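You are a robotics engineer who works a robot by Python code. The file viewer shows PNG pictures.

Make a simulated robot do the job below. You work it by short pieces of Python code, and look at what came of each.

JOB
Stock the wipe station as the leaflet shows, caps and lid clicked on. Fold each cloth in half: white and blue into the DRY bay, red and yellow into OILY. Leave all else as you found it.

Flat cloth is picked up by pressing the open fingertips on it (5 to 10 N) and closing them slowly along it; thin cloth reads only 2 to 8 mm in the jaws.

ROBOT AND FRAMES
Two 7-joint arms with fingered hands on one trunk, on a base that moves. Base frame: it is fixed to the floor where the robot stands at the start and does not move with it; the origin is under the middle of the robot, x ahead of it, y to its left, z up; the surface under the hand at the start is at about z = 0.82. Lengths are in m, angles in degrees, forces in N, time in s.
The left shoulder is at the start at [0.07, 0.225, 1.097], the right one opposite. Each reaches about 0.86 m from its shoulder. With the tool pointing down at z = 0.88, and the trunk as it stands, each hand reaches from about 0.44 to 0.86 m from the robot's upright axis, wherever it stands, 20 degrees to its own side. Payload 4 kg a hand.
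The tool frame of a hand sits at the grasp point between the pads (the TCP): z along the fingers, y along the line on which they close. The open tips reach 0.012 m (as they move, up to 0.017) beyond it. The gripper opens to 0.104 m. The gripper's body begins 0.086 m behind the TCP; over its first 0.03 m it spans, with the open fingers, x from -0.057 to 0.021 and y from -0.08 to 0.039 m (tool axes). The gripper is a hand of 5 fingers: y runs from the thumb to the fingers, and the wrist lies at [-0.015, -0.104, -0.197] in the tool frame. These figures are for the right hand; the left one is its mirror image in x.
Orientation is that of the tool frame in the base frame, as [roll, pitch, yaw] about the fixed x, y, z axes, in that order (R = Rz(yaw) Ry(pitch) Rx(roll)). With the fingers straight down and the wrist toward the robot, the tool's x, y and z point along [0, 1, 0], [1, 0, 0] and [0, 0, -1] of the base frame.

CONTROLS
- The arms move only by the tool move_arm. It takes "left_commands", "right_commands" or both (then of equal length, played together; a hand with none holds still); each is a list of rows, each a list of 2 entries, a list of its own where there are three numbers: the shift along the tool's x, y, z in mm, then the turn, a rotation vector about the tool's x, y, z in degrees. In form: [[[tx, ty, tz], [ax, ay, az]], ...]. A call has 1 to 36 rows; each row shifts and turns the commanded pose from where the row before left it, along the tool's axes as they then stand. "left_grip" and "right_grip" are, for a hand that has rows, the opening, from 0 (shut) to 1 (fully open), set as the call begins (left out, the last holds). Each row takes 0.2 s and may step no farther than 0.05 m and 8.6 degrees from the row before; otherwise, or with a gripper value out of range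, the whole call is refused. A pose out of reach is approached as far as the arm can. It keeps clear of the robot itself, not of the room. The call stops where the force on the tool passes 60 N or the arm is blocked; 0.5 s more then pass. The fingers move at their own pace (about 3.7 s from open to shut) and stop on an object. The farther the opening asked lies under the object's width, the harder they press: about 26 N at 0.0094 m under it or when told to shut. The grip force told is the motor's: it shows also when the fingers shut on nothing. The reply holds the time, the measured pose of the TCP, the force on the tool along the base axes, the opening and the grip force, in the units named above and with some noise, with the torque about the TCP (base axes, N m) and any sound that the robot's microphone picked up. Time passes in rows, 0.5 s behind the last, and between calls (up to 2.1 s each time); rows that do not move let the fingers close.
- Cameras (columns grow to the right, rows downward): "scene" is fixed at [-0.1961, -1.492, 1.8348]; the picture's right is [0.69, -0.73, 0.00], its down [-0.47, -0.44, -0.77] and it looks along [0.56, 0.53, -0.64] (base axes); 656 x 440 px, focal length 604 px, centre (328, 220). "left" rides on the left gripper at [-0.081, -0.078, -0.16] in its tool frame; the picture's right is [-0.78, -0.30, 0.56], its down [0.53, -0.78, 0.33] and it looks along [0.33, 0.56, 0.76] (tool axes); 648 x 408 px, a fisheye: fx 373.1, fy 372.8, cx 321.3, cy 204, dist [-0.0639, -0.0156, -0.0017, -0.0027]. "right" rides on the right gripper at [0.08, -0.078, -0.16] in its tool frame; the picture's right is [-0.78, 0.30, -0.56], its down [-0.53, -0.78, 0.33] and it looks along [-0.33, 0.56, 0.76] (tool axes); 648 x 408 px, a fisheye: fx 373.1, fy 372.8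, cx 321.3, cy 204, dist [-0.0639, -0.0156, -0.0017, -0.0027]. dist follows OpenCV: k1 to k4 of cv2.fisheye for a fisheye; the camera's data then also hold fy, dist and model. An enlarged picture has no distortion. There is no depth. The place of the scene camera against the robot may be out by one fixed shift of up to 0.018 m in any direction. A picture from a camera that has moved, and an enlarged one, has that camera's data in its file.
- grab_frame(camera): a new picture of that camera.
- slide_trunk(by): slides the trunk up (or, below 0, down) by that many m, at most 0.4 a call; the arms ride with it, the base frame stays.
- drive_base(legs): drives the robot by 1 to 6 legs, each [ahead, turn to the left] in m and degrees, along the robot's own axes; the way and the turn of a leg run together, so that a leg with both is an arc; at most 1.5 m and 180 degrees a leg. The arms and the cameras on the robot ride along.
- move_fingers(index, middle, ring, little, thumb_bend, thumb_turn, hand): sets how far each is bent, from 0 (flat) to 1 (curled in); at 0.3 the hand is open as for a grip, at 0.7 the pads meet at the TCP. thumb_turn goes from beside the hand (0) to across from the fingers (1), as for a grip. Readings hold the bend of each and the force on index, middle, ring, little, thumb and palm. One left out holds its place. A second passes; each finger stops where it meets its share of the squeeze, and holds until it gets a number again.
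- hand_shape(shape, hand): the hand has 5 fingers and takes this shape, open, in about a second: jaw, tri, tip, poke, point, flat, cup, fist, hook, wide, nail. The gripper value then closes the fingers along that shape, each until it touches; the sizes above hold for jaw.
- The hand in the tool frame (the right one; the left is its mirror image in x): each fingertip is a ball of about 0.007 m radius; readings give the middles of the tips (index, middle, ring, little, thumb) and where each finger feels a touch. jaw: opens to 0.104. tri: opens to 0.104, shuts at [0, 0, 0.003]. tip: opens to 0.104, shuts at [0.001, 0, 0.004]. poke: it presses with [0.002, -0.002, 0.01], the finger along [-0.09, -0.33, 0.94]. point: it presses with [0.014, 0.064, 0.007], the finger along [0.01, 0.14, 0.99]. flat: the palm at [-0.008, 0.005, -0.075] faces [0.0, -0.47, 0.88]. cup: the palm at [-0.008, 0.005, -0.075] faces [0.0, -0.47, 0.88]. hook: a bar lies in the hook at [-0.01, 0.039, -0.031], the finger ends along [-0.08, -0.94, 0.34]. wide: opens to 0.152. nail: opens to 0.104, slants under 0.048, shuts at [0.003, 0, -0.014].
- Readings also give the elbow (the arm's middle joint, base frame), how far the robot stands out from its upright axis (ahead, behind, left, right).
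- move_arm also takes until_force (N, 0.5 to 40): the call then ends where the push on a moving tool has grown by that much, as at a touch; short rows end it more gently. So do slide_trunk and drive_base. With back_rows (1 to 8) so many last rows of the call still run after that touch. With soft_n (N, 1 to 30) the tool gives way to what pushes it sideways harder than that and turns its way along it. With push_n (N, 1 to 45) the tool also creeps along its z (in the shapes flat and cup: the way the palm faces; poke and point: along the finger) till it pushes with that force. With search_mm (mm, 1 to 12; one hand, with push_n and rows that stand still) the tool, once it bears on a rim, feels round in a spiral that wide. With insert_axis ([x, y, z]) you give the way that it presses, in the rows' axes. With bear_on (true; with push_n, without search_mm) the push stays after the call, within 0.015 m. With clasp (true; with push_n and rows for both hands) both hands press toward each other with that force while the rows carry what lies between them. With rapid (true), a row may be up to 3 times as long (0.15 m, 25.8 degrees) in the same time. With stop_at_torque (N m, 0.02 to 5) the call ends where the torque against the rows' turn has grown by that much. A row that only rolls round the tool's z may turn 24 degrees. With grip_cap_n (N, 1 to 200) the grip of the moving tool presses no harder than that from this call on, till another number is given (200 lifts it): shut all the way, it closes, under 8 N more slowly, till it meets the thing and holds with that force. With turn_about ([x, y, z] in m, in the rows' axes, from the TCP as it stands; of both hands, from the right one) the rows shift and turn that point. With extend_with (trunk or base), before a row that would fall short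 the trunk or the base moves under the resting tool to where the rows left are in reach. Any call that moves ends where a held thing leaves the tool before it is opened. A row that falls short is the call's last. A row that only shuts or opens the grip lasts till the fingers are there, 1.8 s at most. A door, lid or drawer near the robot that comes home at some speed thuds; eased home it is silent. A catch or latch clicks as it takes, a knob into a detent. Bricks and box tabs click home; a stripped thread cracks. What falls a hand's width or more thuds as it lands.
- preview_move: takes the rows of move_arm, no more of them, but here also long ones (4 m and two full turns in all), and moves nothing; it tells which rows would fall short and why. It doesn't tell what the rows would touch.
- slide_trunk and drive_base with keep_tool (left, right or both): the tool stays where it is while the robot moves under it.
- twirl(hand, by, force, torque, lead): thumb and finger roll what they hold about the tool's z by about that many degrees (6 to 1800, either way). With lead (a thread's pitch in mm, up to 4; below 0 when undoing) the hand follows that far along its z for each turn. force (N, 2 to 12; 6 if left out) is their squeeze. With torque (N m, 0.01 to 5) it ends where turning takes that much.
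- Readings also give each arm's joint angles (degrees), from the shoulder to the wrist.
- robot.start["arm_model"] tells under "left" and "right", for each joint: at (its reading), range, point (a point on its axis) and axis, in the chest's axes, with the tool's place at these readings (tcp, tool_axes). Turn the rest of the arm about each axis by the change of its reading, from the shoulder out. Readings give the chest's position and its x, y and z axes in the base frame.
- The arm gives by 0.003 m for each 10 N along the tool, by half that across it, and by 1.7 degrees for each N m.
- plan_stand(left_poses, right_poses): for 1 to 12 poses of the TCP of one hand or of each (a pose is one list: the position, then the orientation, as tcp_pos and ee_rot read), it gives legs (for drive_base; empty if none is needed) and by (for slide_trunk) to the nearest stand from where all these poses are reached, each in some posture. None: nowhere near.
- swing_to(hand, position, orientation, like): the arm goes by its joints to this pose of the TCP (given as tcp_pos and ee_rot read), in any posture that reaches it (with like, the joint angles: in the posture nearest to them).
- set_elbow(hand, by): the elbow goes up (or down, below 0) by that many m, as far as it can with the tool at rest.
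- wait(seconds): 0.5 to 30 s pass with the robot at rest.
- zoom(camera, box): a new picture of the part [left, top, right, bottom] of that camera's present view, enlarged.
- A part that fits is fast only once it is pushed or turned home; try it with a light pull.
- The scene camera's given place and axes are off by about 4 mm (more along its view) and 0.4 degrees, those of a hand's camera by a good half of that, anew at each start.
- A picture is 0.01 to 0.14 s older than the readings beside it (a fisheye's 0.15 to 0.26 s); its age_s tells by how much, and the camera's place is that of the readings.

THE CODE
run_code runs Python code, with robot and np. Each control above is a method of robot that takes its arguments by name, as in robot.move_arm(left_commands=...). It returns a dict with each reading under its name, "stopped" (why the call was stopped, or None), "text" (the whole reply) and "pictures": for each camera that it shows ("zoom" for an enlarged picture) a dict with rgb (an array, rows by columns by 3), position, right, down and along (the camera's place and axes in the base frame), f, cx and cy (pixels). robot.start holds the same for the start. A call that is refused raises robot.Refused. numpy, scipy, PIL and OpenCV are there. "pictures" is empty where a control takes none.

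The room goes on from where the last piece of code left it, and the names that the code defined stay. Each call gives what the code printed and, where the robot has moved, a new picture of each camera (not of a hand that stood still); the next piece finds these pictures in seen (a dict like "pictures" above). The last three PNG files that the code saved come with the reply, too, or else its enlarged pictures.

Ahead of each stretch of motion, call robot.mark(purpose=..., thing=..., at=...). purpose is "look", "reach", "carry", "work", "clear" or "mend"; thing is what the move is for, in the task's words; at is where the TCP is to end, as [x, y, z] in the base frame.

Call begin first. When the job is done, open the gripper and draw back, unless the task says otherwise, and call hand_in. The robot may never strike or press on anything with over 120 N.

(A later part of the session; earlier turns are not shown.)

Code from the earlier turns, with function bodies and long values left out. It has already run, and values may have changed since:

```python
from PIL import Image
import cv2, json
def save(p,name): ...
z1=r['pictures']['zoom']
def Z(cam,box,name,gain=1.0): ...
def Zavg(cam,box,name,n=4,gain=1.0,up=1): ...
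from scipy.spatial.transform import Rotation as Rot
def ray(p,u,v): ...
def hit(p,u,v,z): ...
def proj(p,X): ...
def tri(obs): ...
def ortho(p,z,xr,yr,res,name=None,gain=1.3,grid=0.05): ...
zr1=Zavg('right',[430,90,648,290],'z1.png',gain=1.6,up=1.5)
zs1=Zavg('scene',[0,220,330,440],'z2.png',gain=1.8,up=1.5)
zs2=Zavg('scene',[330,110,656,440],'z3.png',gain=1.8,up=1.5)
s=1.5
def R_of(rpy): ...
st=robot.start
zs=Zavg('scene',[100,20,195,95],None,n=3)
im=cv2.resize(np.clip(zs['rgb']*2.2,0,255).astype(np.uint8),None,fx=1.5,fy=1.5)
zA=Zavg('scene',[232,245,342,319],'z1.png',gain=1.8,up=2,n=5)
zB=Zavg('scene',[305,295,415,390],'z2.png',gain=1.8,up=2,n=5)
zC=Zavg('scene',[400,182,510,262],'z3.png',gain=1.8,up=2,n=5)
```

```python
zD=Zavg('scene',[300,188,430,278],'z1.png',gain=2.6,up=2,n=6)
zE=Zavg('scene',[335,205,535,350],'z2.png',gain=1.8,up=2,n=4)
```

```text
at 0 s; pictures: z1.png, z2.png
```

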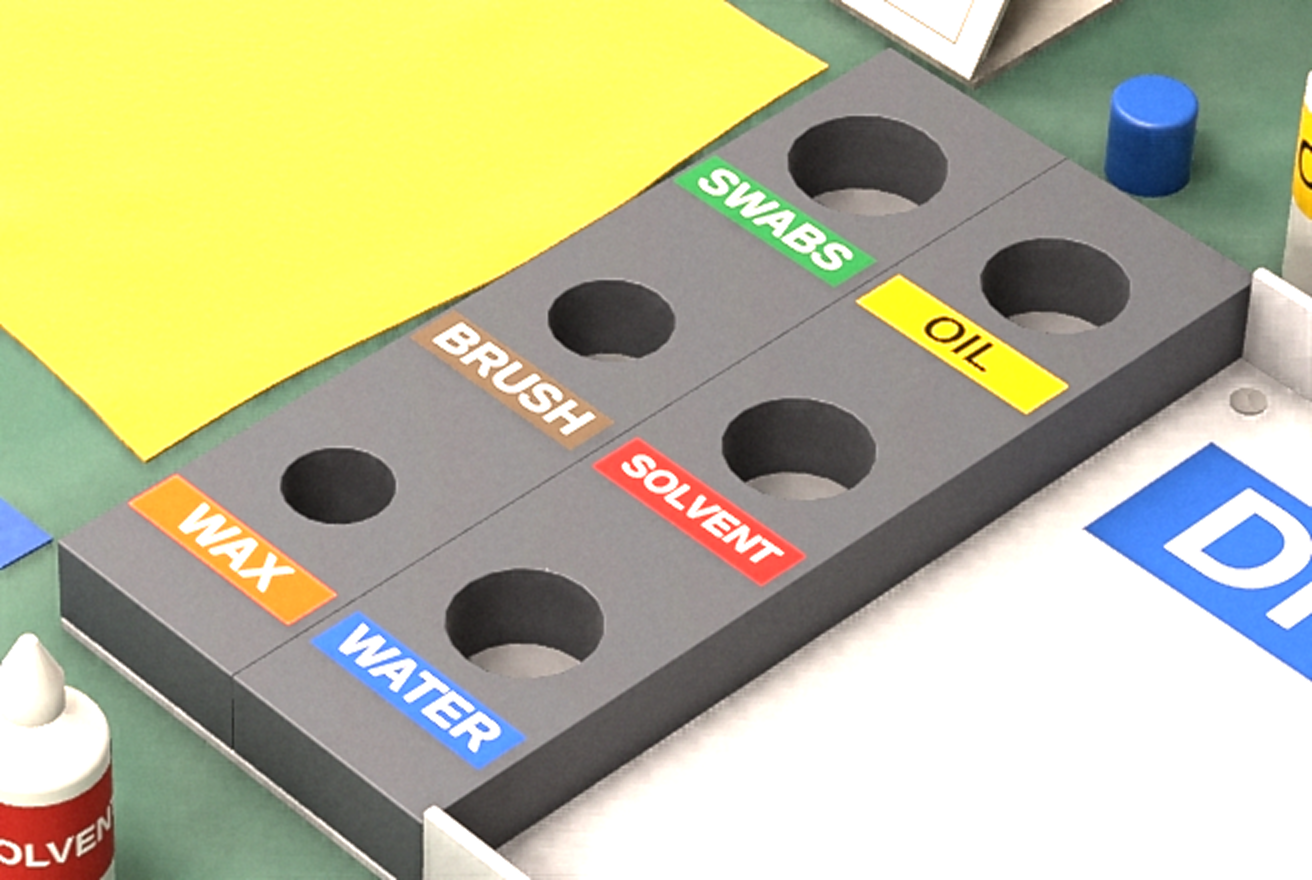

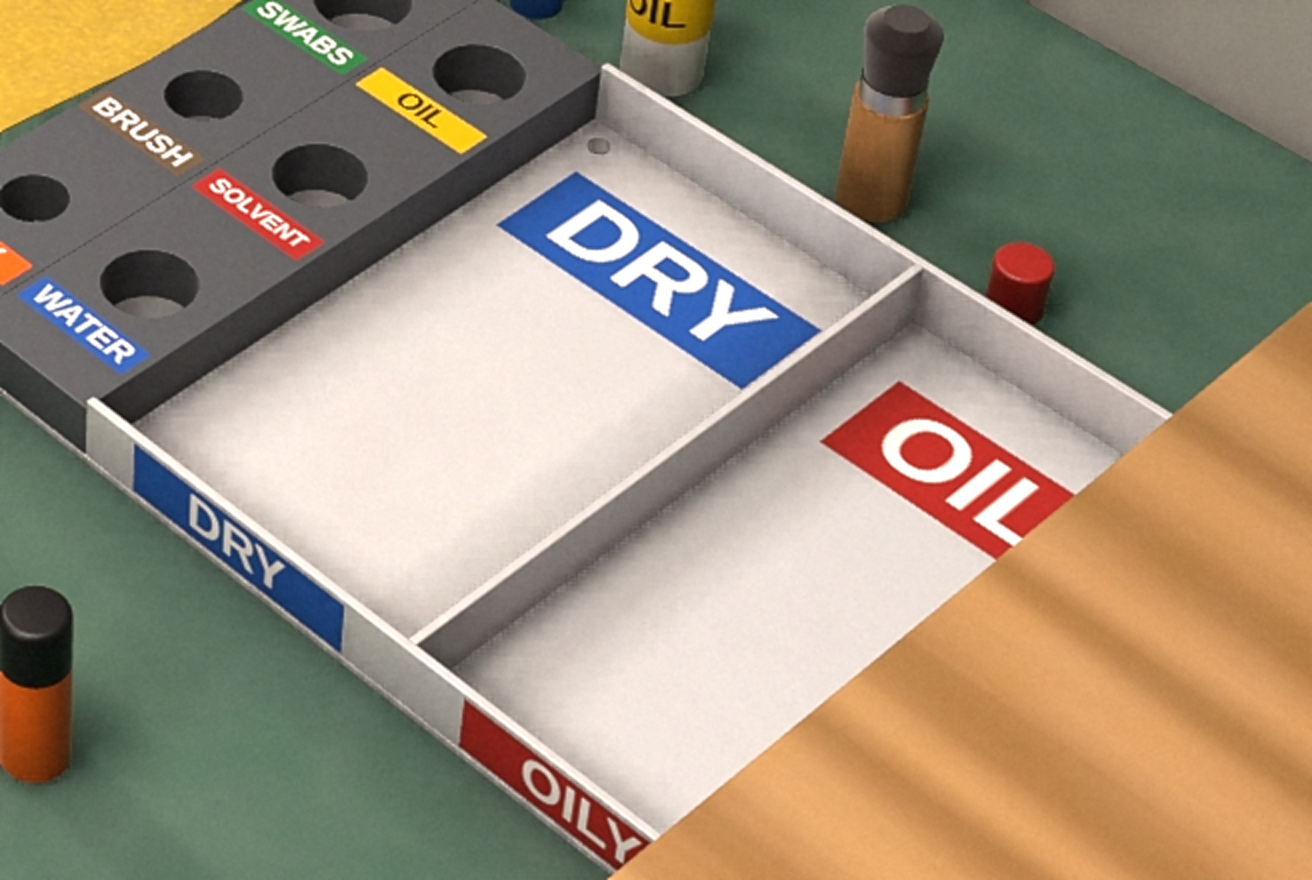

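```python
ZT=0.825
def H(p,u,v,z,s=2): return hit(p,(u+0.5)/s-0.5,(v+0.5)/s-0.5,z)
def height(p,u,v,xy,s=2):
    o,d=ray(p,(u+0.5)/s-0.5,(v+0.5)/s-0.5); t=np.dot(np.array(xy[:2])-o[:2],d[:2])/np.dot(d[:2],d[:2]); X=o+t*d; return X[2]
def dia(p,px,X,s=2): return px/s/p['f']*np.dot(np.array(X)-p['position'],p['along'])
def rep(n,p,base,w,tops):
    B=H(p,*base,ZT); print(n,B,'dia',round(dia(p,w,B),4),'h',[round(height(p,*t,B)-ZT,4) for t in tops]); return B
obj={}
obj['water']=rep('water',zA,(388,489),187,[(352,130),(366,254),(360,205),(357,180)]); print('neck',dia(zA,85,obj['water']+[0,0,.08]))
obj['solvent']=rep('solvent',zA,(835,459),185,[(820,100),(825,221)])
obj['ycap']=rep('ycap',zA,(440,788),128,[(433,703)])
obj['wax']=rep('wax',zB,(404,321),110,[(404,101),(404,175)])
obj['lid']=rep('lid',zB,(463,671),186,[(463,631)])
obj['tube']=rep('tube',zB,(932,768),186,[(948,571),(947,601)]); print('swab',dia(zB,162,obj['tube']+[0,0,.08]))
obj['oil']=rep('oil',zC,(448,382),153,[(492,58),(476,165)])
obj['bcap']=rep('bcap',zC,(219,258),98,[(227,180)])
obj['brush']=rep('brush',zC,(827,612),132,[(891,287),(886,315),(864,425),(868,390)]);print('brush head',dia(zC,144,obj['brush']+[0,0,.08]))
obj['rcap']=rep('rcap',zC,(1087,806),108,[(1103,728)])
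B=H(zD,62,627,ZT); zb=height(zD,58,542,B); print('block corner',B,zb, height(zD,62,619,B))
ZB=zb
holes={}
for n,(u,v,w) in dict(swabs=(868,165,160),oil=(1055,286,150),brush=(612,320,127),solvent=(799,449,154),wax=(338,485,114),water=(525,623,159)).items():
    holes[n]=H(zD,u,v,ZB); print(n,holes[n],dia(zD,w,holes[n]))
for n,(u,v) in dict(fl=(888,48),nl=(58,542),fm=(1067,159),nm=(233,676),fr=(1252,281)).items(): print(n,H(zD,u,v,ZB))
print('hole floor',height(zD,530,643,holes['water'][:2]+0.02*np.array([0.74,0.67])))
B=H(zE,87,458,ZT); zw=height(zE,88,402,B);print('wall',B,zw)
for n,(u,v) in dict(nl=(92,402),fl=(606,68),fm=(921,268),nm=(412,640)).items(): print(n,H(zE,u,v,zw))
```

```text
water [ 0.4107 -0.7172  0.825 ] dia 0.0363 h [np.float64(0.0954), np.float64(0.0634), np.float64(0.0762), np.float64(0.0826)]
neck 0.01588055557262291
solvent [ 0.4759 -0.7745  0.825 ] dia 0.036 h [np.float64(0.0955), np.float64(0.0642)]
ycap [ 0.3658 -0.7813  0.825 ] dia 0.0238 h [np.float64(0.0232)]
wax [ 0.4247 -0.9196  0.825 ] dia 0.0254 h [np.float64(0.0752), np.float64(0.0505)]
lid [ 0.362  -0.9957  0.825 ] dia 0.0405 h [np.float64(0.0141)]
tube [ 0.4126 -1.0858  0.825 ] dia 0.0399 h [np.float64(0.0675), np.float64(0.0576)]
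swab 0.03326104511232704
oil [ 0.8891 -0.8573  0.825 ] dia 0.0365 h [np.float64(0.0962), np.float64(0.0652)]
bcap [ 0.8898 -0.7887  0.825 ] dia 0.0239 h [np.float64(0.024)]
brush [ 0.8807 -0.9691  0.825 ] dia 0.0303 h [np.float64(0.0953), np.float64(0.0874), np.float64(0.0558), np.float64(0.0658)]
brush head 0.03189177804953097
rcap [ 0.865 -1.047  0.825] dia 0.0239 h [np.float64(0.0232)]
block corner [ 0.555  -0.7023  0.825 ] 0.8536986161366605 0.8277270693481096
swabs [ 0.8096 -0.7529  0.8537] 0.04276440736399275
oil [ 0.8035 -0.8205  0.8537] 0.039101649602762585
brush [ 0.7138 -0.7456  0.8537] 0.0328780003286587
solvent [ 0.7079 -0.8132  0.8537] 0.038852056259468803
wax [ 0.618  -0.738   0.8537] 0.028557619469271996
water [ 0.6122 -0.8058  0.8537] 0.03878083103210542
fl [ 0.8535 -0.7242  0.8537]
nl [ 0.5548 -0.7021  0.8537]
fm [ 0.8481 -0.79    0.8537]
nm [ 0.5497 -0.7671  0.8537]
fr [ 0.8404 -0.8566  0.8537]
hole floor 0.8285196671147261
wall [ 0.5457 -0.8335  0.825 ] 0.8551116722244442
nl [ 0.5468 -0.8346  0.8551]
fl [ 0.8422 -0.8576  0.8551]
fm [ 0.8265 -1.0218  0.8551]
nm [ 0.5362 -0.9972  0.8551]
at 0 s; pictures: none, as the robot has not moved
```

```python
AM=robot.start['arm_model']
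def rodr(a,t):
    K=np.array([[0,-a[2],a[1]],[a[2],0,-a[0]],[-a[1],a[0],0]]); return np.eye(3)+np.sin(t)*K+(1-np.cos(t))*K@K
class Arm:
    def __init__(s,h):
        m=AM[h]; s.h=h; s.at=np.array(m['at']); s.rng=np.array(m['range']); s.pt=np.array(m['point']); s.ax=np.array(m['axis']); s.ax/=np.linalg.norm(s.ax,axis=1)[:,None]
        s.tcp=np.array(m['tcp']); s.R=np.array(m['tool_axes']).T
    def fk(s,q):
        R=np.eye(3);t=np.zeros(3);P=[];A=[]
        for i in range(7):
            P.append(R@s.pt[i]+t);A.append(R@s.ax[i])
            Ri=rodr(s.ax[i],np.radians(q[i]-s.at[i])); t=t+R@(s.pt[i]-Ri@s.pt[i]); R=R@Ri
        return R@s.tcp+t,R@s.R,np.array(P),np.array(A)
    def ik(s,p,R,q0,it=60,mid=0.0):
        q=np.array(q0,float)
        for k in range(it):
            x,Rc,P,A=s.fk(q); e=np.r_[p-x,0.25*Rot.from_matrix(R@Rc.T).as_rotvec()]
            if np.linalg.norm(e)<1e-4 and k>(15 if mid else -1): break
            J=np.vstack([np.cross(A,x-P).T,0.25*A.T]); Ji=J.T@np.linalg.inv(J@J.T+2e-4*np.eye(6))
            dq=Ji@e
            if mid and k<it-10:
                c=s.rng.mean(1);w=(s.rng[:,1]-s.rng[:,0])/2; g=-((q-c)/w)**3*mid
                dq+=(np.eye(7)-Ji@J)@g
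            m=np.abs(dq).max(); dq*=min(1,0.3/(m+1e-9))
            q=np.clip(q+np.degrees(dq),s.rng[:,0]+2,s.rng[:,1]-2)
        x,Rc,P,A=s.fk(q); e=np.r_[p-x,0.25*Rot.from_matrix(R@Rc.T).as_rotvec()]
        return q,np.linalg.norm(e),P
ARM={h:Arm(h) for h in('left','right')}
for h in ARM:
    x,R,P,A=ARM[h].fk(ARM[h].at); print(h,x,np.linalg.norm(P[3]-P[1]),np.linalg.norm(P[5]-P[3]),R)
def Rz(d): return Rot.from_euler('z',d,degrees=True).as_matrix()
RD=R_of([180,0,90])
def Rdown(yaw,pitch=0,roll=0):
    # yaw: heading of tool y; pitch>0: fingers lean ahead (toward tool y); roll about tool y
    return Rz(yaw)@RD@Rot.from_euler('xy',[-pitch,roll],degrees=True).as_matrix()
def reach(h,p,R,base,q0=None,mid=0.3):
    bx,by,hd,cz=base; Rb=Rz(hd); o=np.array([bx,by,cz])
    q,e,P=ARM[h].ik(Rb.T@(np.array(p)-o),Rb.T@R,ARM[h].at if q0 is None else q0,mid=mid)
    return q,e,P@Rb.T+o
def rpy(R): return Rot.from_matrix(R).as_euler('xyz',degrees=True)
print(Rdown(0,20)[:,2])
tg=dict(oil=(obj['oil'],.05),bcap=(obj['bcap'],.012),brush=(obj['brush'],.05),rcap=(obj['rcap'],.012),water=(obj['water'],.05),solvent=(obj['solvent'],.05),ycap=(obj['ycap'],.012),wax=(obj['wax'],.05),lid=(obj['lid'],.012),tube=(obj['tube'],.045),hswab=(holes['swabs'],.03),hwater=(holes['water'],.03))
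for base in [(0.1,-0.62,-20,1.097),(0.08,-0.66,-4,1.097),(0.08,-0.66,-4,1.2),(0.1,-0.6,-4,1.15),(0.12,-0.55,-4,1.15)]:
    print(base)
    for n,(p,dz) in tg.items():
        out=[]
        for yaw in(-40,-4,30):
            q,e,P=reach('right',p+[0,0,dz],Rdown(yaw),base)
            out.append('%3d:%s'%(yaw,('ok el%3d w%4d'%(q[3],q[5])) if e<1e-3 else 'X %.3f      '%e))
        print('  %8s'%n,*out)
```

```text
left [ 0.6042 -0.0433 -0.0176] 0.3306890684615988 0.3106539071056406 [[-0.0005  1.     -0.0001]
 [ 1.      0.0005 -0.0003]
 [-0.0003 -0.0001 -1.    ]]
right [ 0.3646 -0.4894 -0.0781] 0.3305643961469535 0.31061677353291794 [[ 0.0003  1.      0.0009]
 [ 1.     -0.0003  0.0018]
 [ 0.0018  0.0009 -1.    ]]
[ 0.342  -0.     -0.9397]
(0.1, -0.62, -20, 1.097)
       oil -40:X 0.471        -4:X 0.429        30:X 0.437      
      bcap -40:X 0.520        -4:X 0.475        30:X 0.471      
     brush -40:X 0.420        -4:X 0.390        30:X 0.437      
      rcap -40:X 0.400        -4:X 0.407        30:X 0.429      
     water -40:X 0.239        -4:X 0.185        30:X 0.087      
   solvent -40:X 0.173        -4:X 0.094        30:X 0.025      
      ycap -40:X 0.228        -4:X 0.185        30:X 0.068      
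       wax -40:ok el141 w -74  -4:X 0.007        30:ok el134 w -64
       lid -40:X 0.054        -4:X 0.025        30:ok el134 w -43
      tube -40:ok el132 w -58  -4:ok el126 w -56  30:ok el113 w -57
     hswab -40:X 0.439        -4:X 0.384        30:X 0.369      
    hwater -40:X 0.208        -4:X 0.137        30:X 0.101      
(0.08, -0.66, -4, 1.097)
       oil -40:X 0.350        -4:X 0.301        30:X 0.322      
      bcap -40:X 0.408        -4:X 0.358        30:X 0.357      
     brush -40:X 0.285        -4:X 0.220        30:X 0.294      
      rcap -40:X 0.250        -4:X 0.246        30:X 0.041      
     water -40:X 0.195        -4:X 0.160        30:X 0.080      
   solvent -40:X 0.113        -4:X 0.033        30:ok el138 w -42
      ycap -40:X 0.195        -4:X 0.098        30:X 0.135      
       wax -40:X 0.071        -4:X 0.089        30:X 0.028      
       lid -40:X 0.155        -4:X 0.138        30:X 0.026      
      tube -40:X 0.015        -4:ok el137 w -35  30:ok el125 w -39
     hswab -40:X 0.327        -4:X 0.264        30:X 0.244      
    hwater -40:X 0.107        -4:X 0.022        30:ok el110 w -28
(0.08, -0.66, -4, 1.2)
       oil -40:X 0.398        -4:X 0.359        30:X 0.373      
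      bcap -40:X 0.461        -4:X 0.420        30:X 0.422      
     brush -40:X 0.342        -4:X 0.316        30:X 0.049      
      rcap -40:X 0.336        -4:X 0.030        30:X 0.060      
     water -40:X 0.254        -4:ok el137 w-106  30:ok el140 w -87
   solvent -40:X 0.194        -4:ok el133 w-102  30:ok el132 w -73
      ycap -40:ok el136 w -98  -4:X 0.024        30:X 0.034      
       wax -40:X 0.008        -4:X 0.031        30:ok el139 w -45
       lid -40:X 0.042        -4:X 0.021        30:ok el135 w -17
      tube -40:ok el137 w -68  -4:ok el131 w -30  30:ok el120 w -18
     hswab -40:X 0.375        -4:X 0.322        30:X 0.305      
    hwater -40:X 0.178        -4:X 0.113        30:ok el106 w -68
(0.1, -0.6, -4, 1.15)
       oil -40:X 0.313        -4:X 0.271        30:X 0.300      
      bcap -40:X 0.372        -4:X 0.328        30:X 0.339      
     brush -40:X 0.263        -4:X 0.245        30:X 0.033      
      rcap -40:X 0.267        -4:X 0.013        30:X 0.051      
     water -40:X 0.190        -4:X 0.060        30:X 0.083      
   solvent -40:X 0.079        -4:X 0.017        30:ok el141 w -69
      ycap -40:X 0.069        -4:X 0.145        30:X 0.143      
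       wax -40:X 0.071        -4:X 0.073        30:ok el140 w -28
       lid -40:X 0.091        -4:X 0.027        30:ok el133 w -10
      tube -40:ok el136 w -53  -4:ok el128 w -17  30:ok el115 w -36
     hswab -40:X 0.277        -4:X 0.219        30:X 0.207      
    hwater -40:X 0.061        -4:ok el118 w -49  30:ok el113 w -70
(0.12, -0.55, -4, 1.15)
       oil -40:X 0.263        -4:X 0.227        30:X 0.010      
      bcap -40:X 0.319        -4:X 0.278        30:X 0.005      
     brush -40:X 0.227        -4:X 0.220        30:X 0.033      
      rcap -40:X 0.247        -4:X 0.061        30:X 0.057      
     water -40:X 0.177        -4:X 0.131        30:X 0.135      
   solvent -40:X 0.032        -4:X 0.056        30:X 0.011      
      ycap -40:X 0.128        -4:X 0.219        30:X 0.158      
       wax -40:X 0.085        -4:X 0.048        30:ok el136 w -19
       lid -40:X 0.049        -4:ok el138 w -18  30:ok el126 w -26
      tube -40:ok el130 w -42  -4:ok el120 w  -9  30:ok el107 w -44
     hswab -40:X 0.215        -4:X 0.155        30:X 0.151      
    hwater -40:ok el119 w -70  -4:ok el122 w -46  30:ok el115 w -67
at 0 s; pictures: none, as the robot has not moved
```

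```python
def sub1(a,p,q):
    p=p-a*(a@p);q=q-a*(a@q); return np.arctan2(a@np.cross(p,q),p@q)
def dec3(R,a1,a2,a3):
    # R=Rot(a1,t1)Rot(a2,t2)Rot(a3,t3)
    v=R@a3; c=a1@v
    A=a1@(a3-a2*(a2@a3)); B=a1@np.cross(a2,a3); C=c-(a1@a2)*(a2@a3)
    r=np.hypot(A,B); ph=np.arctan2(B,A); d=np.arccos(np.clip(C/r,-1,1)); out=[]
    for t2 in(ph+d,ph-d):
        R2=rodr(a2,t2); t1=sub1(a1,R2@a3,v); R3=(rodr(a1,t1)@R2).T@R
        u=np.cross(a3,a2); t3=sub1(a3,u,R3@u); out.append(np.array([t1,t2,t3]))
    return out
def wrap(a): return (a+180)%360-180
def ikall(h,p,R,step=10):
    s=ARM[h]; S_=s.pt[1];E0=s.pt[3];W0=s.pt[5]
    Rt=R@s.R.T; W=p+Rt@(W0-s.tcp); D=np.linalg.norm(W-S_)
    q4s=np.linspace(s.rng[3,0],s.rng[3,1],143)
    if not hasattr(s,'ds'): s.ds=np.array([np.linalg.norm(E0+rodr(s.ax[3],np.radians(q-s.at[3]))@(W0-E0)-S_) for q in q4s])
    i0=int(np.argmax(s.ds))
    if D>s.ds[i0] or D<s.ds[-1]: return [],D
    q4=np.interp(-D,-s.ds[i0:],q4s[i0:]); R4=rodr(s.ax[3],np.radians(q4-s.at[3])); w=E0+R4@(W0-E0)-S_
    n=(W-S_)/D; w/=np.linalg.norm(w); ax=np.cross(w,n); Ra=rodr(ax/np.linalg.norm(ax),np.arctan2(np.linalg.norm(ax),w@n))
    sols=[]
    for ps in np.arange(0,360,step):
        Ru=rodr(n,np.radians(ps))@Ra
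        for t in dec3(Ru,*s.ax[:3]):
            qa=wrap(np.degrees(t)+s.at[:3])
            if np.any(qa<s.rng[:3,0]) or np.any(qa>s.rng[:3,1]): continue
            for t2 in dec3((Ru@R4).T@Rt,*s.ax[4:]):
                qb=wrap(np.degrees(t2)+s.at[4:]); q=np.r_[qa,q4,qb]
                m=np.minimum(q-s.rng[:,0],s.rng[:,1]-q).min()
                if m>0: sols.append((q,m,S_+Ru@(E0-S_)))
    return sols,D
def reachall(h,p,R,base,step=10):
    bx,by,hd,cz=base; Rb=Rz(hd); o=np.array([bx,by,cz])
    sols,D=ikall(h,Rb.T@(np.array(p)-o),Rb.T@R,step)
    return [(q,m,Rb@E+o) for q,m,E in sols],D
print(ARM['right'].at, [ (s[0].round(),s[2]) for s in ikall('right',ARM['right'].tcp,ARM['right'].R)[0]][:12])
print(ARM['right'].ds[[0,10,20,-1]])
for base in [(0.1,-0.62,-20,1.097),(0.1,-0.62,-20,1.2),(0.08,-0.66,-4,1.2),(0.1,-0.55,-15,1.15)]:
    print(base)
    for n,(p,dz) in tg.items():
        out=[]
        for h in('right','left'):
          for yaw in(-40,-4,30):
            sols,D=reachall(h,p+[0,0,dz],Rdown(yaw),base,20)
            out.append('%s%3d:D%.2f n%2d|'%(h[0],yaw,D,len(sols)))
        print('  %8s'%n,*out)
```

```text
[ 44.63 126.42 -43.23 119.22 113.74 -47.14   2.98] [(array([ 45., 126., -43., 119., 114., -47.,   3.]), array([-0.0497, -0.4984,  0.142 ])), (array([ 55., 120., -47., 119., 107., -55.,   7.]), array([-0.0498, -0.5165,  0.0995])), (array([  69.,  115.,  -53.,  119.,  -79.,   64., -171.]), array([-0.043 , -0.5305,  0.0559])), (array([ 69., 115., -53., 119., 101., -64.,   9.]), array([-0.043 , -0.5305,  0.0559])), (array([  88.,  111.,  -65.,  119.,  -84.,   73., -169.]), array([-0.0297, -0.5398,  0.0126])), (array([ 88., 111., -65., 119.,  96., -73.,  11.]), array([-0.0297, -0.5398,  0.0126])), (array([ 112.,  108.,  -82.,  119.,  -89.,   82., -169.]),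 array([-0.0102, -0.5442, -0.0291])), (array([112., 108., -82., 119.,  91., -82.,  11.]), array([-0.0102, -0.5442, -0.0291])), (array([ 138.,  109., -102.,  119.,  -94.,   91., -169.]), array([ 0.015 , -0.5436, -0.0679])), (array([ 138.,  109., -102.,  119.,   86.,  -91.,   11.]), array([ 0.015 , -0.5436, -0.0679])), (array([ -42.,   71.,   78.,  119.,  -94.,   91., -169.]), array([ 0.015 , -0.5436, -0.0679])), (array([-42.,  71.,  78., 119.,  86., -91.,  11.]), array([ 0.015 , -0.5436, -0.0679]))]
[0.6405 0.6406 0.6358 0.2366]
(0.1, -0.62, -20, 1.097)
       oil r-40:D0.71 n 0| r -4:D0.70 n 0| r 30:D0.72 n 0| l-40:D0.67 n 0| l -4:D0.68 n 0| l 30:D0.72 n 0|
      bcap r-40:D0.72 n 0| r -4:D0.70 n 0| r 30:D0.72 n 0| l-40:D0.64 n 0| l -4:D0.64 n 0| l 30:D0.68 n 0|
     brush r-40:D0.71 n 0| r -4:D0.70 n 0| r 30:D0.73 n 0| l-40:D0.73 n 0| l -4:D0.74 n 0| l 30:D0.79 n 0|
      rcap r-40:D0.70 n 0| r -4:D0.70 n 0| r 30:D0.74 n 0| l-40:D0.77 n 0| l -4:D0.79 n 0| l 30:D0.84 n 0|
     water r-40:D0.30 n 8| r -4:D0.25 n10| r 30:D0.25 n14| l-40:D0.23 n 0| l -4:D0.27 n 8| l 30:D0.33 n 6|
   solvent r-40:D0.33 n 8| r -4:D0.29 n12| r 30:D0.31 n13| l-40:D0.31 n16| l -4:D0.35 n 8| l 30:D0.41 n 8|
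      ycap r-40:D0.24 n 0| r -4:D0.19 n 0| r 30:D0.20 n 0| l-40:D0.28 n11| l -4:D0.33 n 6| l 30:D0.39 n 2|
       wax r-40:D0.25 n10| r -4:D0.24 n14| r 30:D0.29 n12| l-40:D0.42 n12| l -4:D0.47 n 6| l 30:D0.53 n 0|
       lid r-40:D0.21 n 0| r -4:D0.23 n 0| r 30:D0.29 n15| l-40:D0.49 n 6| l -4:D0.55 n 0| l 30:D0.61 n 0|
      tube r-40:D0.29 n14| r -4:D0.32 n18| r 30:D0.38 n20| l-40:D0.58 n 0| l -4:D0.64 n 0| l 30:D0.70 n 0|
     hswab r-40:D0.65 n 0| r -4:D0.62 n13| r 30:D0.64 n14| l-40:D0.55 n15| l -4:D0.55 n14| l 30:D0.59 n16|
    hwater r-40:D0.45 n12| r -4:D0.42 n14| r 30:D0.44 n14| l-40:D0.42 n16| l -4:D0.44 n14| l 30:D0.49 n 8|
(0.1, -0.62, -20, 1.2)
       oil r-40:D0.72 n 0| r -4:D0.71 n 0| r 30:D0.73 n 0| l-40:D0.68 n 0| l -4:D0.69 n 0| l 30:D0.73 n 0|
      bcap r-40:D0.74 n 0| r -4:D0.72 n 0| r 30:D0.74 n 0| l-40:D0.66 n 0| l -4:D0.66 n 0| l 30:D0.70 n 0|
     brush r-40:D0.72 n 0| r -4:D0.71 n 0| r 30:D0.74 n 0| l-40:D0.74 n 0| l -4:D0.75 n 0| l 30:D0.80 n 0|
      rcap r-40:D0.72 n 0| r -4:D0.72 n 0| r 30:D0.76 n 0| l-40:D0.79 n 0| l -4:D0.81 n 0| l 30:D0.85 n 0|
     water r-40:D0.33 n 8| r -4:D0.28 n16| r 30:D0.28 n15| l-40:D0.26 n16| l -4:D0.30 n 8| l 30:D0.36 n 3|
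   solvent r-40:D0.35 n12| r -4:D0.32 n14| r 30:D0.33 n14| l-40:D0.34 n14| l -4:D0.37 n12| l 30:D0.42 n 6|
      ycap r-40:D0.28 n13| r -4:D0.25 n12| r 30:D0.26 n12| l-40:D0.32 n16| l -4:D0.37 n10| l 30:D0.42 n 1|
       wax r-40:D0.28 n14| r -4:D0.27 n14| r 30:D0.31 n17| l-40:D0.44 n14| l -4:D0.49 n 8| l 30:D0.55 n 0|
       lid r-40:D0.26 n10| r -4:D0.28 n14| r 30:D0.33 n19| l-40:D0.51 n 4| l -4:D0.57 n 0| l 30:D0.63 n 0|
      tube r-40:D0.32 n15| r -4:D0.35 n19| r 30:D0.40 n24| l-40:D0.60 n 0| l -4:D0.65 n 0| l 30:D0.71 n 0|
     hswab r-40:D0.66 n 0| r -4:D0.63 n13| r 30:D0.65 n 0| l-40:D0.57 n14| l -4:D0.56 n14| l 30:D0.60 n14|
    hwater r-40:D0.46 n16| r -4:D0.44 n13| r 30:D0.46 n13| l-40:D0.44 n14| l -4:D0.46 n14| l 30:D0.51 n10|
(0.08, -0.66, -4, 1.2)
       oil r-40:D0.68 n 0| r -4:D0.66 n 0| r 30:D0.69 n 0| l-40:D0.75 n 0| l -4:D0.75 n 0| l 30:D0.79 n 0|
      bcap r-40:D0.70 n 0| r -4:D0.68 n 0| r 30:D0.69 n 0| l-40:D0.73 n 0| l -4:D0.72 n 0| l 30:D0.76 n 0|
     brush r-40:D0.67 n 0| r -4:D0.66 n 0| r 30:D0.69 n 0| l-40:D0.80 n 0| l -4:D0.80 n 0| l 30:D0.85 n 0|
      rcap r-40:D0.67 n 0| r -4:D0.67 n 0| r 30:D0.71 n 0| l-40:D0.84 n 0| l -4:D0.85 n 0| l 30:D0.90 n 0|
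     water r-40:D0.32 n 7| r -4:D0.27 n17| r 30:D0.26 n14| l-40:D0.29 n16| l -4:D0.32 n12| l 30:D0.37 n 6|
   solvent r-40:D0.33 n10| r -4:D0.29 n14| r 30:D0.29 n13| l-40:D0.37 n17| l -4:D0.40 n14| l 30:D0.45 n 4|
      ycap r-40:D0.27 n 8| r -4:D0.23 n 0| r 30:D0.23 n 0| l-40:D0.34 n13| l -4:D0.37 n12| l 30:D0.43 n 2|
       wax r-40:D0.24 n12| r -4:D0.23 n 0| r 30:D0.26 n17| l-40:D0.46 n10| l -4:D0.50 n 2| l 30:D0.56 n 0|
       lid r-40:D0.22 n 0| r -4:D0.24 n 0| r 30:D0.28 n21| l-40:D0.52 n 0| l -4:D0.57 n 0| l 30:D0.63 n 0|
      tube r-40:D0.27 n18| r -4:D0.30 n32| r 30:D0.35 n34| l-40:D0.61 n 0| l -4:D0.65 n 0| l 30:D0.71 n 0|
     hswab r-40:D0.63 n14| r -4:D0.60 n13| r 30:D0.61 n12| l-40:D0.63 n12| l -4:D0.63 n12| l 30:D0.66 n 0|
    hwater r-40:D0.43 n14| r -4:D0.40 n13| r 30:D0.41 n14| l-40:D0.49 n14| l -4:D0.50 n14| l 30:D0.55 n11|
(0.1, -0.55, -15, 1.15)
       oil r-40:D0.69 n 0| r -4:D0.68 n 0| r 30:D0.71 n 0| l-40:D0.74 n 0| l -4:D0.74 n 0| l 30:D0.79 n 0|
      bcap r-40:D0.70 n 0| r -4:D0.69 n 0| r 30:D0.71 n 0| l-40:D0.70 n 0| l -4:D0.71 n 0| l 30:D0.75 n 0|
     brush r-40:D0.70 n 0| r -4:D0.70 n 0| r 30:D0.74 n 0| l-40:D0.80 n 0| l -4:D0.82 n 0| l 30:D0.87 n 0|
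      rcap r-40:D0.71 n 0| r -4:D0.71 n 0| r 30:D0.76 n 0| l-40:D0.85 n 0| l -4:D0.87 n 0| l 30:D0.92 n 0|
     water r-40:D0.26 n 7| r -4:D0.22 n 0| r 30:D0.23 n 0| l-40:D0.32 n17| l -4:D0.36 n 6| l 30:D0.42 n 4|
   solvent r-40:D0.30 n10| r -4:D0.27 n13| r 30:D0.30 n13| l-40:D0.40 n15| l -4:D0.43 n 8| l 30:D0.49 n 4|
      ycap r-40:D0.21 n 0| r -4:D0.19 n 0| r 30:D0.22 n 0| l-40:D0.38 n12| l -4:D0.43 n 4| l 30:D0.49 n 0|
       wax r-40:D0.25 n13| r -4:D0.27 n15| r 30:D0.32 n14| l-40:D0.51 n 6| l -4:D0.56 n 0| l 30:D0.62 n 0|
       lid r-40:D0.25 n16| r -4:D0.29 n27| r 30:D0.34 n26| l-40:D0.58 n 0| l -4:D0.63 n 0| l 30:D0.70 n 0|
      tube r-40:D0.34 n25| r -4:D0.38 n32| r 30:D0.44 n25| l-40:D0.67 n 0| l -4:D0.72 n 0| l 30:D0.78 n 0|
     hswab r-40:D0.62 n14| r -4:D0.60 n15| r 30:D0.62 n20| l-40:D0.61 n15| l -4:D0.62 n14| l 30:D0.66 n 0|
    hwater r-40:D0.42 n14| r -4:D0.40 n14| r 30:D0.43 n15| l-40:D0.50 n15| l -4:D0.52 n14| l 30:D0.58 n 8|
at 0 s; pictures: none, as the robot has not moved
```

```python
from scipy.spatial.transform import Slerp
LAST=dict(robot.start)
def upd(r):
    for k,v in r.items():
        if k!='pictures': LAST[k]=v
    return r
def pose(h): return np.array(LAST[h+'_tcp_pos'],float),R_of(LAST[h+'_ee_rot'])
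def dense(wps,rad=0.04,N=400):
    # wps: list of (p,R); polyline with rounded corners, returns samples and path measure
    ps=np.array([w[0] for w in wps],float); Rs=Rot.from_matrix(np.array([w[1] for w in wps]))
    seg=[max(np.linalg.norm(ps[i+1]-ps[i]),np.degrees((Rs[i].inv()*Rs[i+1]).magnitude())*0.005,1e-5) for i in range(len(ps)-1)]
    s=np.r_[0,np.cumsum(seg)]; sl=Slerp(s,Rs)
    def P(t): return np.array([np.interp(t,s,ps[:,k]) for k in range(3)])
    def f(t):
        t=min(max(t,0),s[-1]); p=P(t)
        for i in range(1,len(s)-1):
            r=min(rad,0.5*seg[i-1],0.5*seg[i])
            if r>1e-6 and abs(t-s[i])<r:
                u=(t-s[i]+r)/(2*r); p=(1-u)**2*P(s[i]-r)+2*u*(1-u)*ps[i]+u*u*P(s[i]+r)
        return p,sl(t).as_matrix()
    return f,s[-1]
def profile(n,a=2,b=3):
    w=np.ones(n)
    for i in range(n): w[i]=min(1,(i+1)/(a+1),(n-i)/(b+1))
    return np.cumsum(w)/w.sum()
def torows(p,R,poses):
    rows=[]
    for p2,R2 in poses:
        rows.append([[float(x) for x in R.T@(p2-p)*1000],[float(x) for x in Rot.from_matrix(R.T@R2).as_rotvec(degrees=True)]]); p,R=p2,R2
    return rows
def okrows(rows): return all(np.linalg.norm(r[0])<=49.5 and np.linalg.norm(r[1])<=8.5 for r in rows)
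def plan(left=None,right=None,step=0.04,rad=0.04,n=None,a=1,b=2,hold=0):
    fs={}
    for h,w in(('left',left),('right',right)):
        if w is not None: fs[h]=dense([pose(h)]+[(np.array(x[0],float),x[1]) for x in w],rad)
    Lm=max(v[1] for v in fs.values())
    if n is None:
        n=1
        while np.diff(np.r_[0,profile(n,a,b)]).max()*Lm>step: n+=1
    while True:
        out={h+'_commands':torows(*pose(h),[f(u*Ln) for u in profile(n,a,b)])+[[[0,0,0],[0,0,0]]]*hold for h,(f,Ln) in fs.items()}
        if all(okrows(v) for v in out.values()): return out
        n+=1
def show(r=None,hs=('left','right'),full=False):
    r=LAST
    print('t',r['time'],'stopped',r['stopped'],'base',r['robot x, y, heading'],'chest',r['chest position'])
    for h in hs:
        print(' ',h,r[h+'_tcp_pos'],r[h+'_ee_rot'],'F',r[h+'_ft_force'],'w',r[h+'_gripper_width'],'g',r[h+'_finger_force'],'ff',r[h+'_finger forces'],'q',r[h+'_joint angles'],'el',r[h+'_elbow'])
        if full: print('   tips',r[h+'_fingertips'],'bend',r[h+'_bend'],'T',r[h+'_ft_torque'])
    for l in r['text'].split('\n'):
        k=l.split(':')[0]
        if k not in r and l.strip(): print('  >',l)
def go(left=None,right=None,step=0.04,rad=0.04,n=None,a=1,b=2,hold=0,**kw):
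    c=plan(left,right,step,rad,n,a,b,hold); N=len(next(iter(c.values())))
    for i in range(0,N,36):
        r=upd(robot.move_arm(**{k:v[i:i+36] for k,v in c.items()},**kw))
        if r['stopped']: break
    return r
def pv(left=None,right=None,**kw):
    c=plan(left,right,**kw); r=robot.preview_move(**{k:v[:36] for k,v in c.items()}); print(len(next(iter(c.values()))),'rows:',r['text']); return r
r=pv(left=[([0.45,0.22,1.06],Rdown(-15))],right=[([0.47,-0.22,1.02],Rdown(0))])
print(r.keys())
```

```text
10 rows: every row is in reach
left fingertips at the last pose, as now bent (base frame): [[0.504, 0.199, 1.057], [0.51, 0.215, 1.056], [0.515, 0.232, 1.06], [0.516, 0.247, 1.079], [0.393, 0.235, 1.058]]
right fingertips at the last pose, as now bent (base frame): [[0.528, -0.214, 1.017], [0.529, -0.231, 1.016], [0.529, -0.248, 1.02], [0.527, -0.263, 1.039], [0.411, -0.22, 1.018]]
dict_keys(['stopped', 'text', 'every row is in reach', 'left fingertips at the last pose, as now bent (base frame)', 'right fingertips at the last pose, as now bent (base frame)', 'pictures'])
at 0 s; pictures: scene
```

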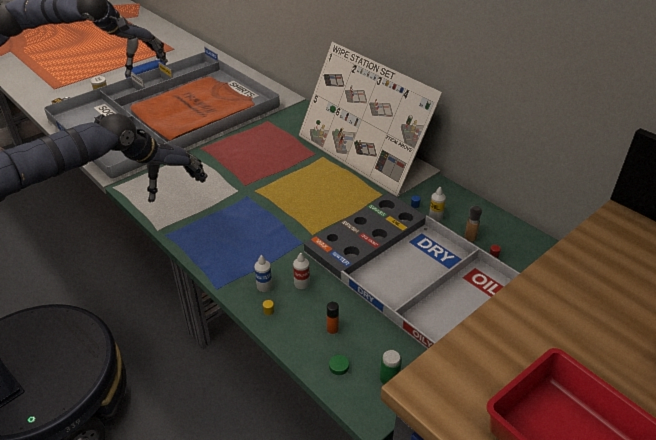

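```python
def mosaic(cam,box,zoomf=4,n=2):
    # one big pinhole picture from several enlarged ones (scene camera)
    l,t,r_,b=box; w=int(656/zoomf); h=int(440/zoomf)
    base=robot.grab_frame(camera=cam)['pictures'][cam]
    W=int((r_-l)*zoomf);Hh=int((b-t)*zoomf); acc=np.zeros((Hh,W,3));cnt=np.zeros((Hh,W,1))
    f=base['f']*zoomf; cx=(base['cx']-l)*zoomf; cy=(base['cy']-t)*zoomf
    xs=list(range(l,max(r_-w,l)+w-8,w-8)); ys=list(range(t,max(b-h,t)+h-8,h-8))
    for x in xs:
        for y in ys:
            x0=max(0,min(x,r_-w));y0=max(0,min(y,b-h))
            z=Zavg(cam,[x0,y0,x0+w,y0+h],None,n=n); k=f/z['f']
            # pixel centres: u+0.5 is the continuous coordinate
            M=np.array([[k,0,cx-k*z['cx']+0.5*k-0.5],[0,k,cy-k*z['cy']+0.5*k-0.5]])
            im=cv2.warpAffine(z['rgb'].astype(np.float32),M,(W,Hh),flags=cv2.INTER_LINEAR); m=cv2.warpAffine(np.ones(z['rgb'].shape[:2],np.float32),M,(W,Hh),flags=cv2.INTER_LINEAR)>0.999
            acc[m]+=im[m];cnt[m]+=1
    o={k:base[k] for k in('position','right','down','along')}; o.update(f=f,cx=cx,cy=cy,rgb=acc/np.maximum(cnt,1)); return o
SM0=mosaic('scene',[100,30,560,410],4,2)
print(SM0['rgb'].shape)
def snap(h,box,n=2):
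    z=Zavg(h,box,None,n=n); z['hand']=h; z['tcp']=pose(h); return z
V0=[snap('right',b) for b in([0,0,330,280],[200,0,540,200],[100,150,450,408])]+[snap('left',b) for b in([400,0,648,260],)]
print(len(V0))
robot.mark(purpose='reach',thing='wipe station',at=[0.47,-0.22,1.15])
r=go(left=[([0.45,0.22,1.06],Rdown(-15))],right=[([0.47,-0.22,1.02],Rdown(0))]); show()
r=upd(robot.slide_trunk(by=0.13)); show()
```

```text
(1520, 1840, 3)
4
t 2.5 stopped None base [0.0016, -0.0026, 0.1] chest [0.0002, -0.0001, 1.0978]
  left [0.4496, 0.2198, 1.0599] [179.8, 0.1, 75.2] F [0.1, -0.1, 1.6] w 0.1037 g 0.1 ff [0.0, 0.0, 0.0, 0.0, 0.1, 0.0] q [104.8, 65.5, -73.2, 126.2, -94.1, 85.2, -132.7] el [0.217, 0.517, 1.143]
  right [0.47, -0.22, 1.02] [180.0, -0.1, 89.9] F [0.8, -0.1, 1.0] w 0.1037 g 0.0 ff [0.0, 0.0, 0.1, 0.0, 0.0, 0.0] q [-18.4, 136.4, 29.2, 127.6, 90.3, -48.0, 70.6] el [0.164, -0.446, 1.325]
t 4.6 stopped None base [0.0016, -0.0026, 0.1] chest [0.0005, 0.0, 1.2275]
  left [0.4501, 0.2195, 1.1887] [179.9, 0.1, 75.3] F [0.3, 0.3, 1.8] w 0.1037 g 0.0 ff [0.1, 0.1, 0.0, 0.0, 0.1, 0.0] q [104.6, 65.4, -73.0, 126.2, -94.2, 85.3, -132.6] el [0.218, 0.517, 1.272]
  right [0.4707, -0.2204, 1.1495] [-179.9, -0.1, 90.0] F [-0.5, -0.2, 0.3] w 0.1037 g 0.0 ff [0.0, 0.0, 0.0, 0.0, 0.0, 0.0] q [-18.4, 136.4, 29.0, 127.5, 90.3, -47.9, 70.4] el [0.164, -0.446, 1.455]
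at 5 s; pictures: scene, right, left, 092_zoom.png, 093_zoom.png, 094_zoom.png
```

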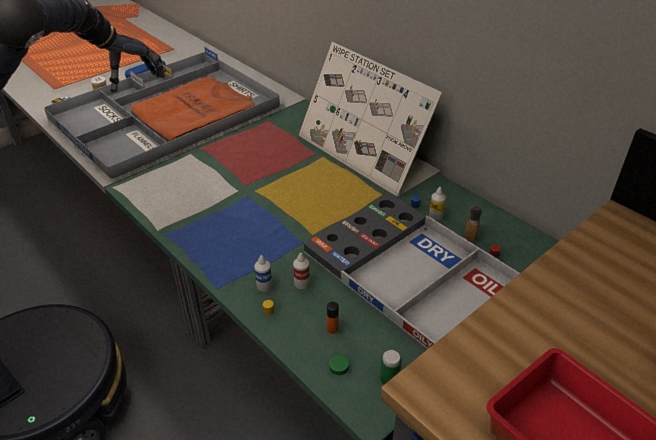

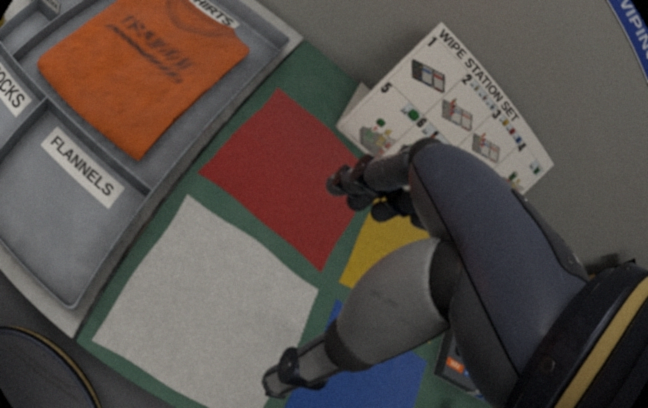

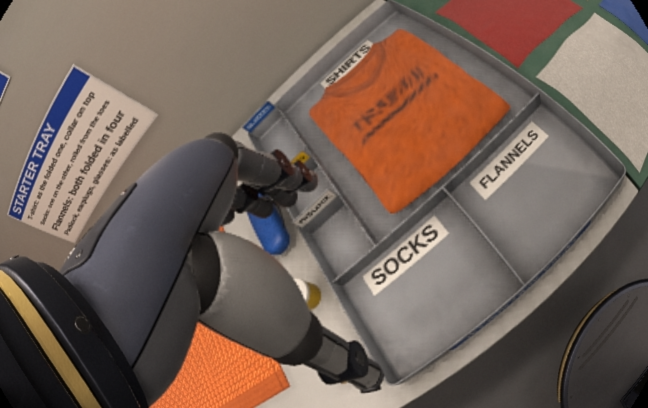

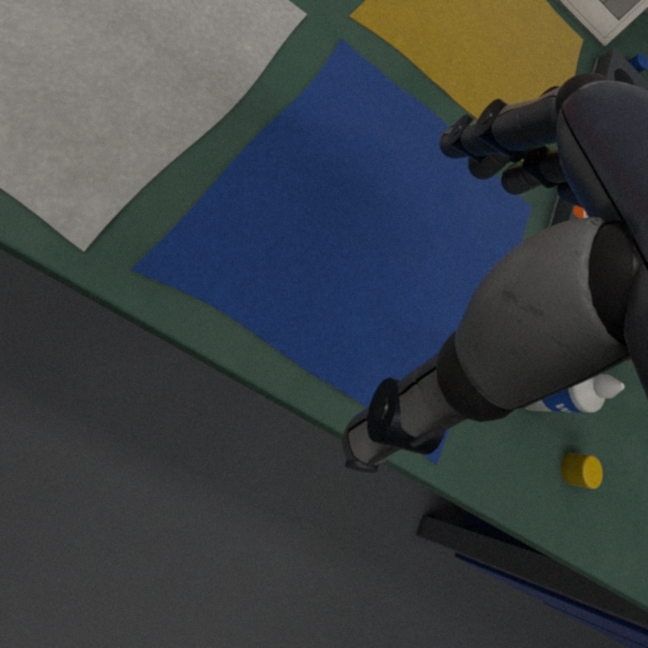

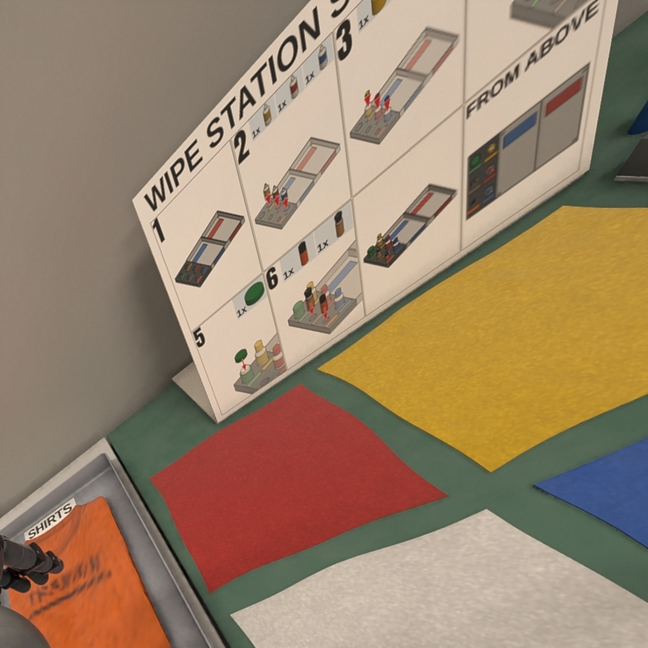

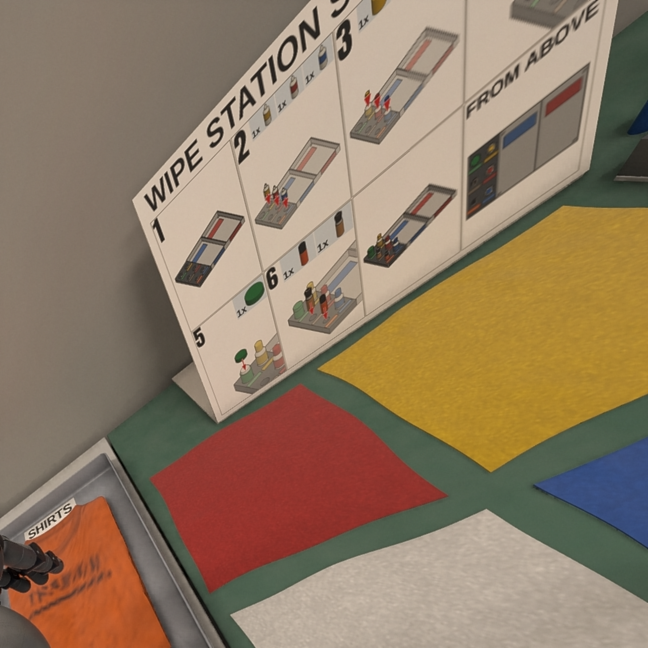

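```python
V1=[snap('right',b) for b in([60,70,380,408],[300,0,580,200])]
robot.mark(purpose='reach',thing='wipe station',at=[0.51,-0.88,1.15])
r=upd(robot.drive_base(legs=[[0,-90],[0.565,0],[0.09,86]])); show()
Z('right',[430,0,648,180],'z1.png',1.3);
```

```text
t 15.7 stopped None base [0.0668, -0.6279, -4.1] chest [0.0656, -0.6304, 1.2276]
  left [0.5297, -0.4424, 1.1899] [-180.0, 0.1, 71.1] F [-0.1, 0.7, 0.1] w 0.1037 g 0.0 ff [0.1, 0.0, 0.0, 0.0, 0.0, 0.1] q [104.5, 65.3, -72.8, 126.0, -94.0, 85.4, -133.0] el [0.319, -0.13, 1.272]
  right [0.5196, -0.8825, 1.1506] [180.0, -0.1, 86.0] F [-1.4, -1.5, 0.9] w 0.1037 g 0.1 ff [0.0, 0.0, 0.0, 0.0, 0.1, 0.0] q [-18.3, 136.4, 29.1, 127.5, 90.5, -47.9, 70.4] el [0.198, -1.087, 1.455]
at 16 s; pictures: scene, right, left, z1.png
```

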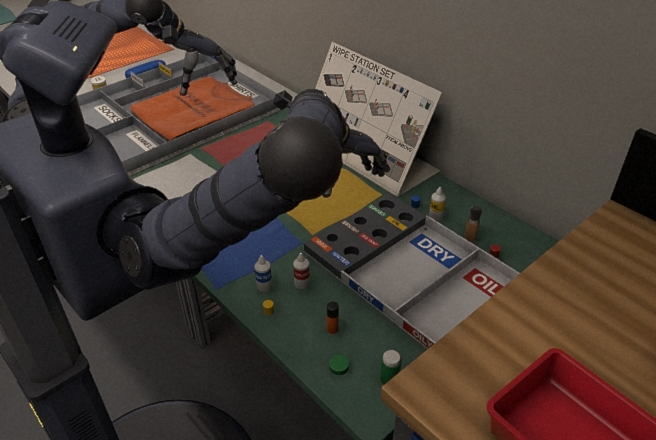

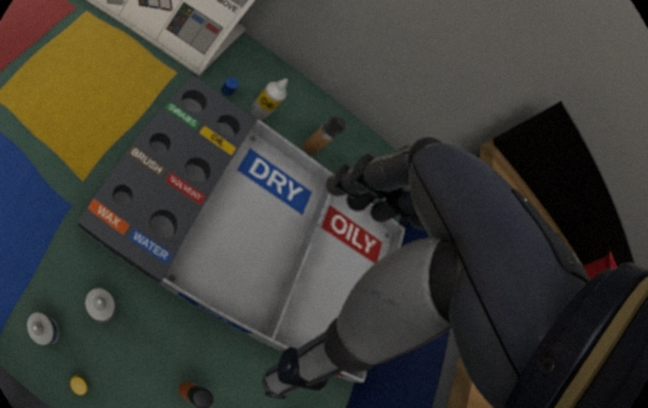

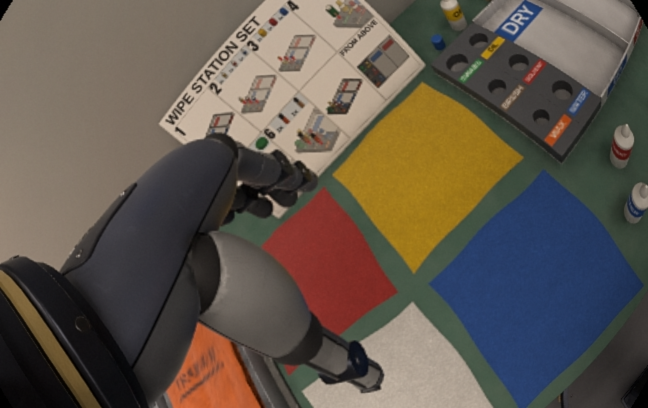

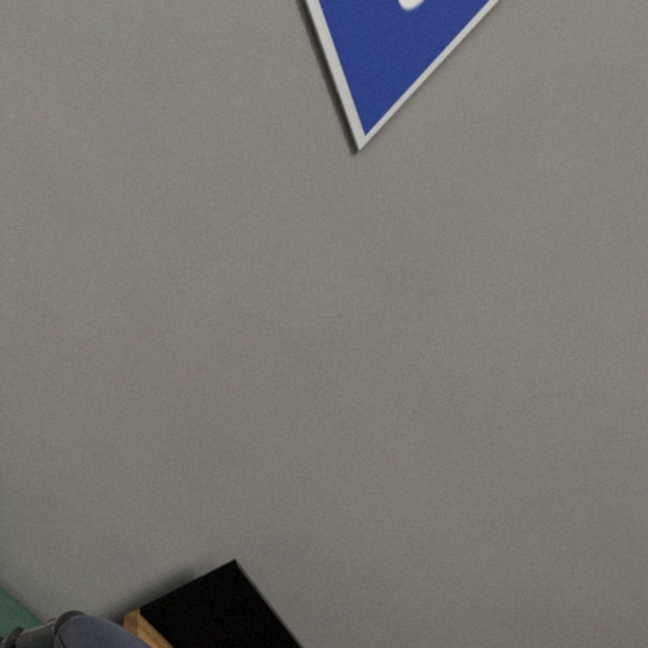

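```python
a=Z('left',[0,0,300,200],'z1.png',1.3)
V2r=snap('right',[60,50,300,310],4); V2r2=snap('right',[0,220,240,408],4); V2r3=snap('right',[170,50,400,280],4)
V2l=snap('left',[410,0,648,200],4); V2l2=snap('left',[300,60,648,408],3)
def sv(z,name,gain=1.5,up=1.0):
    im=np.clip(z['rgb']*gain,0,255).astype(np.uint8)
    if up!=1: im=cv2.resize(im,None,fx=up,fy=up,interpolation=cv2.INTER_CUBIC)
    Image.fromarray(im).save(name)
sv(V2r,'z2.png',2,1.5); sv(V2l,'z3.png',2,1.5)
for z in(V2r,V2l): print({k:v for k,v in z.items() if k!='rgb'})
```

```text
{'position': array([ 0.4472, -0.7968,  1.3099]), 'right': array([ 0.2411, -0.796 ,  0.5553]), 'down': array([-0.8121, -0.4788, -0.3335]), 'along': array([ 0.5314, -0.3705, -0.7618]), 'f': 664.1, 'cx': 676.9, 'cy': 394.2, 'age_s': 0.201, 'hand': 'right', 'tcp': (array([ 0.5196, -0.8825,  1.1506]), array([[ 0.0698,  0.9976,  0.0001],
       [ 0.9976, -0.0698,  0.0017],
       [ 0.0017,  0.    , -1.    ]]))}
{'position': array([ 0.4299, -0.4939,  1.3491]), 'right': array([-0.5316, -0.6389, -0.556 ]), 'down': array([-0.5614,  0.7573, -0.3334]), 'along': array([ 0.6341,  0.1349, -0.7614]), 'f': 303.8, 'cx': -3.5, 'cy': 651.2, 'age_s': 0.193, 'hand': 'left', 'tcp': (array([ 0.5297, -0.4424,  1.1899]), array([[ 0.3239,  0.9461, -0.0006],
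       [ 0.9461, -0.3239, -0.0017],
       [-0.0017, -0.    , -1.    ]]))}
at 16 s; pictures: z1.png, z2.png, z3.png
```

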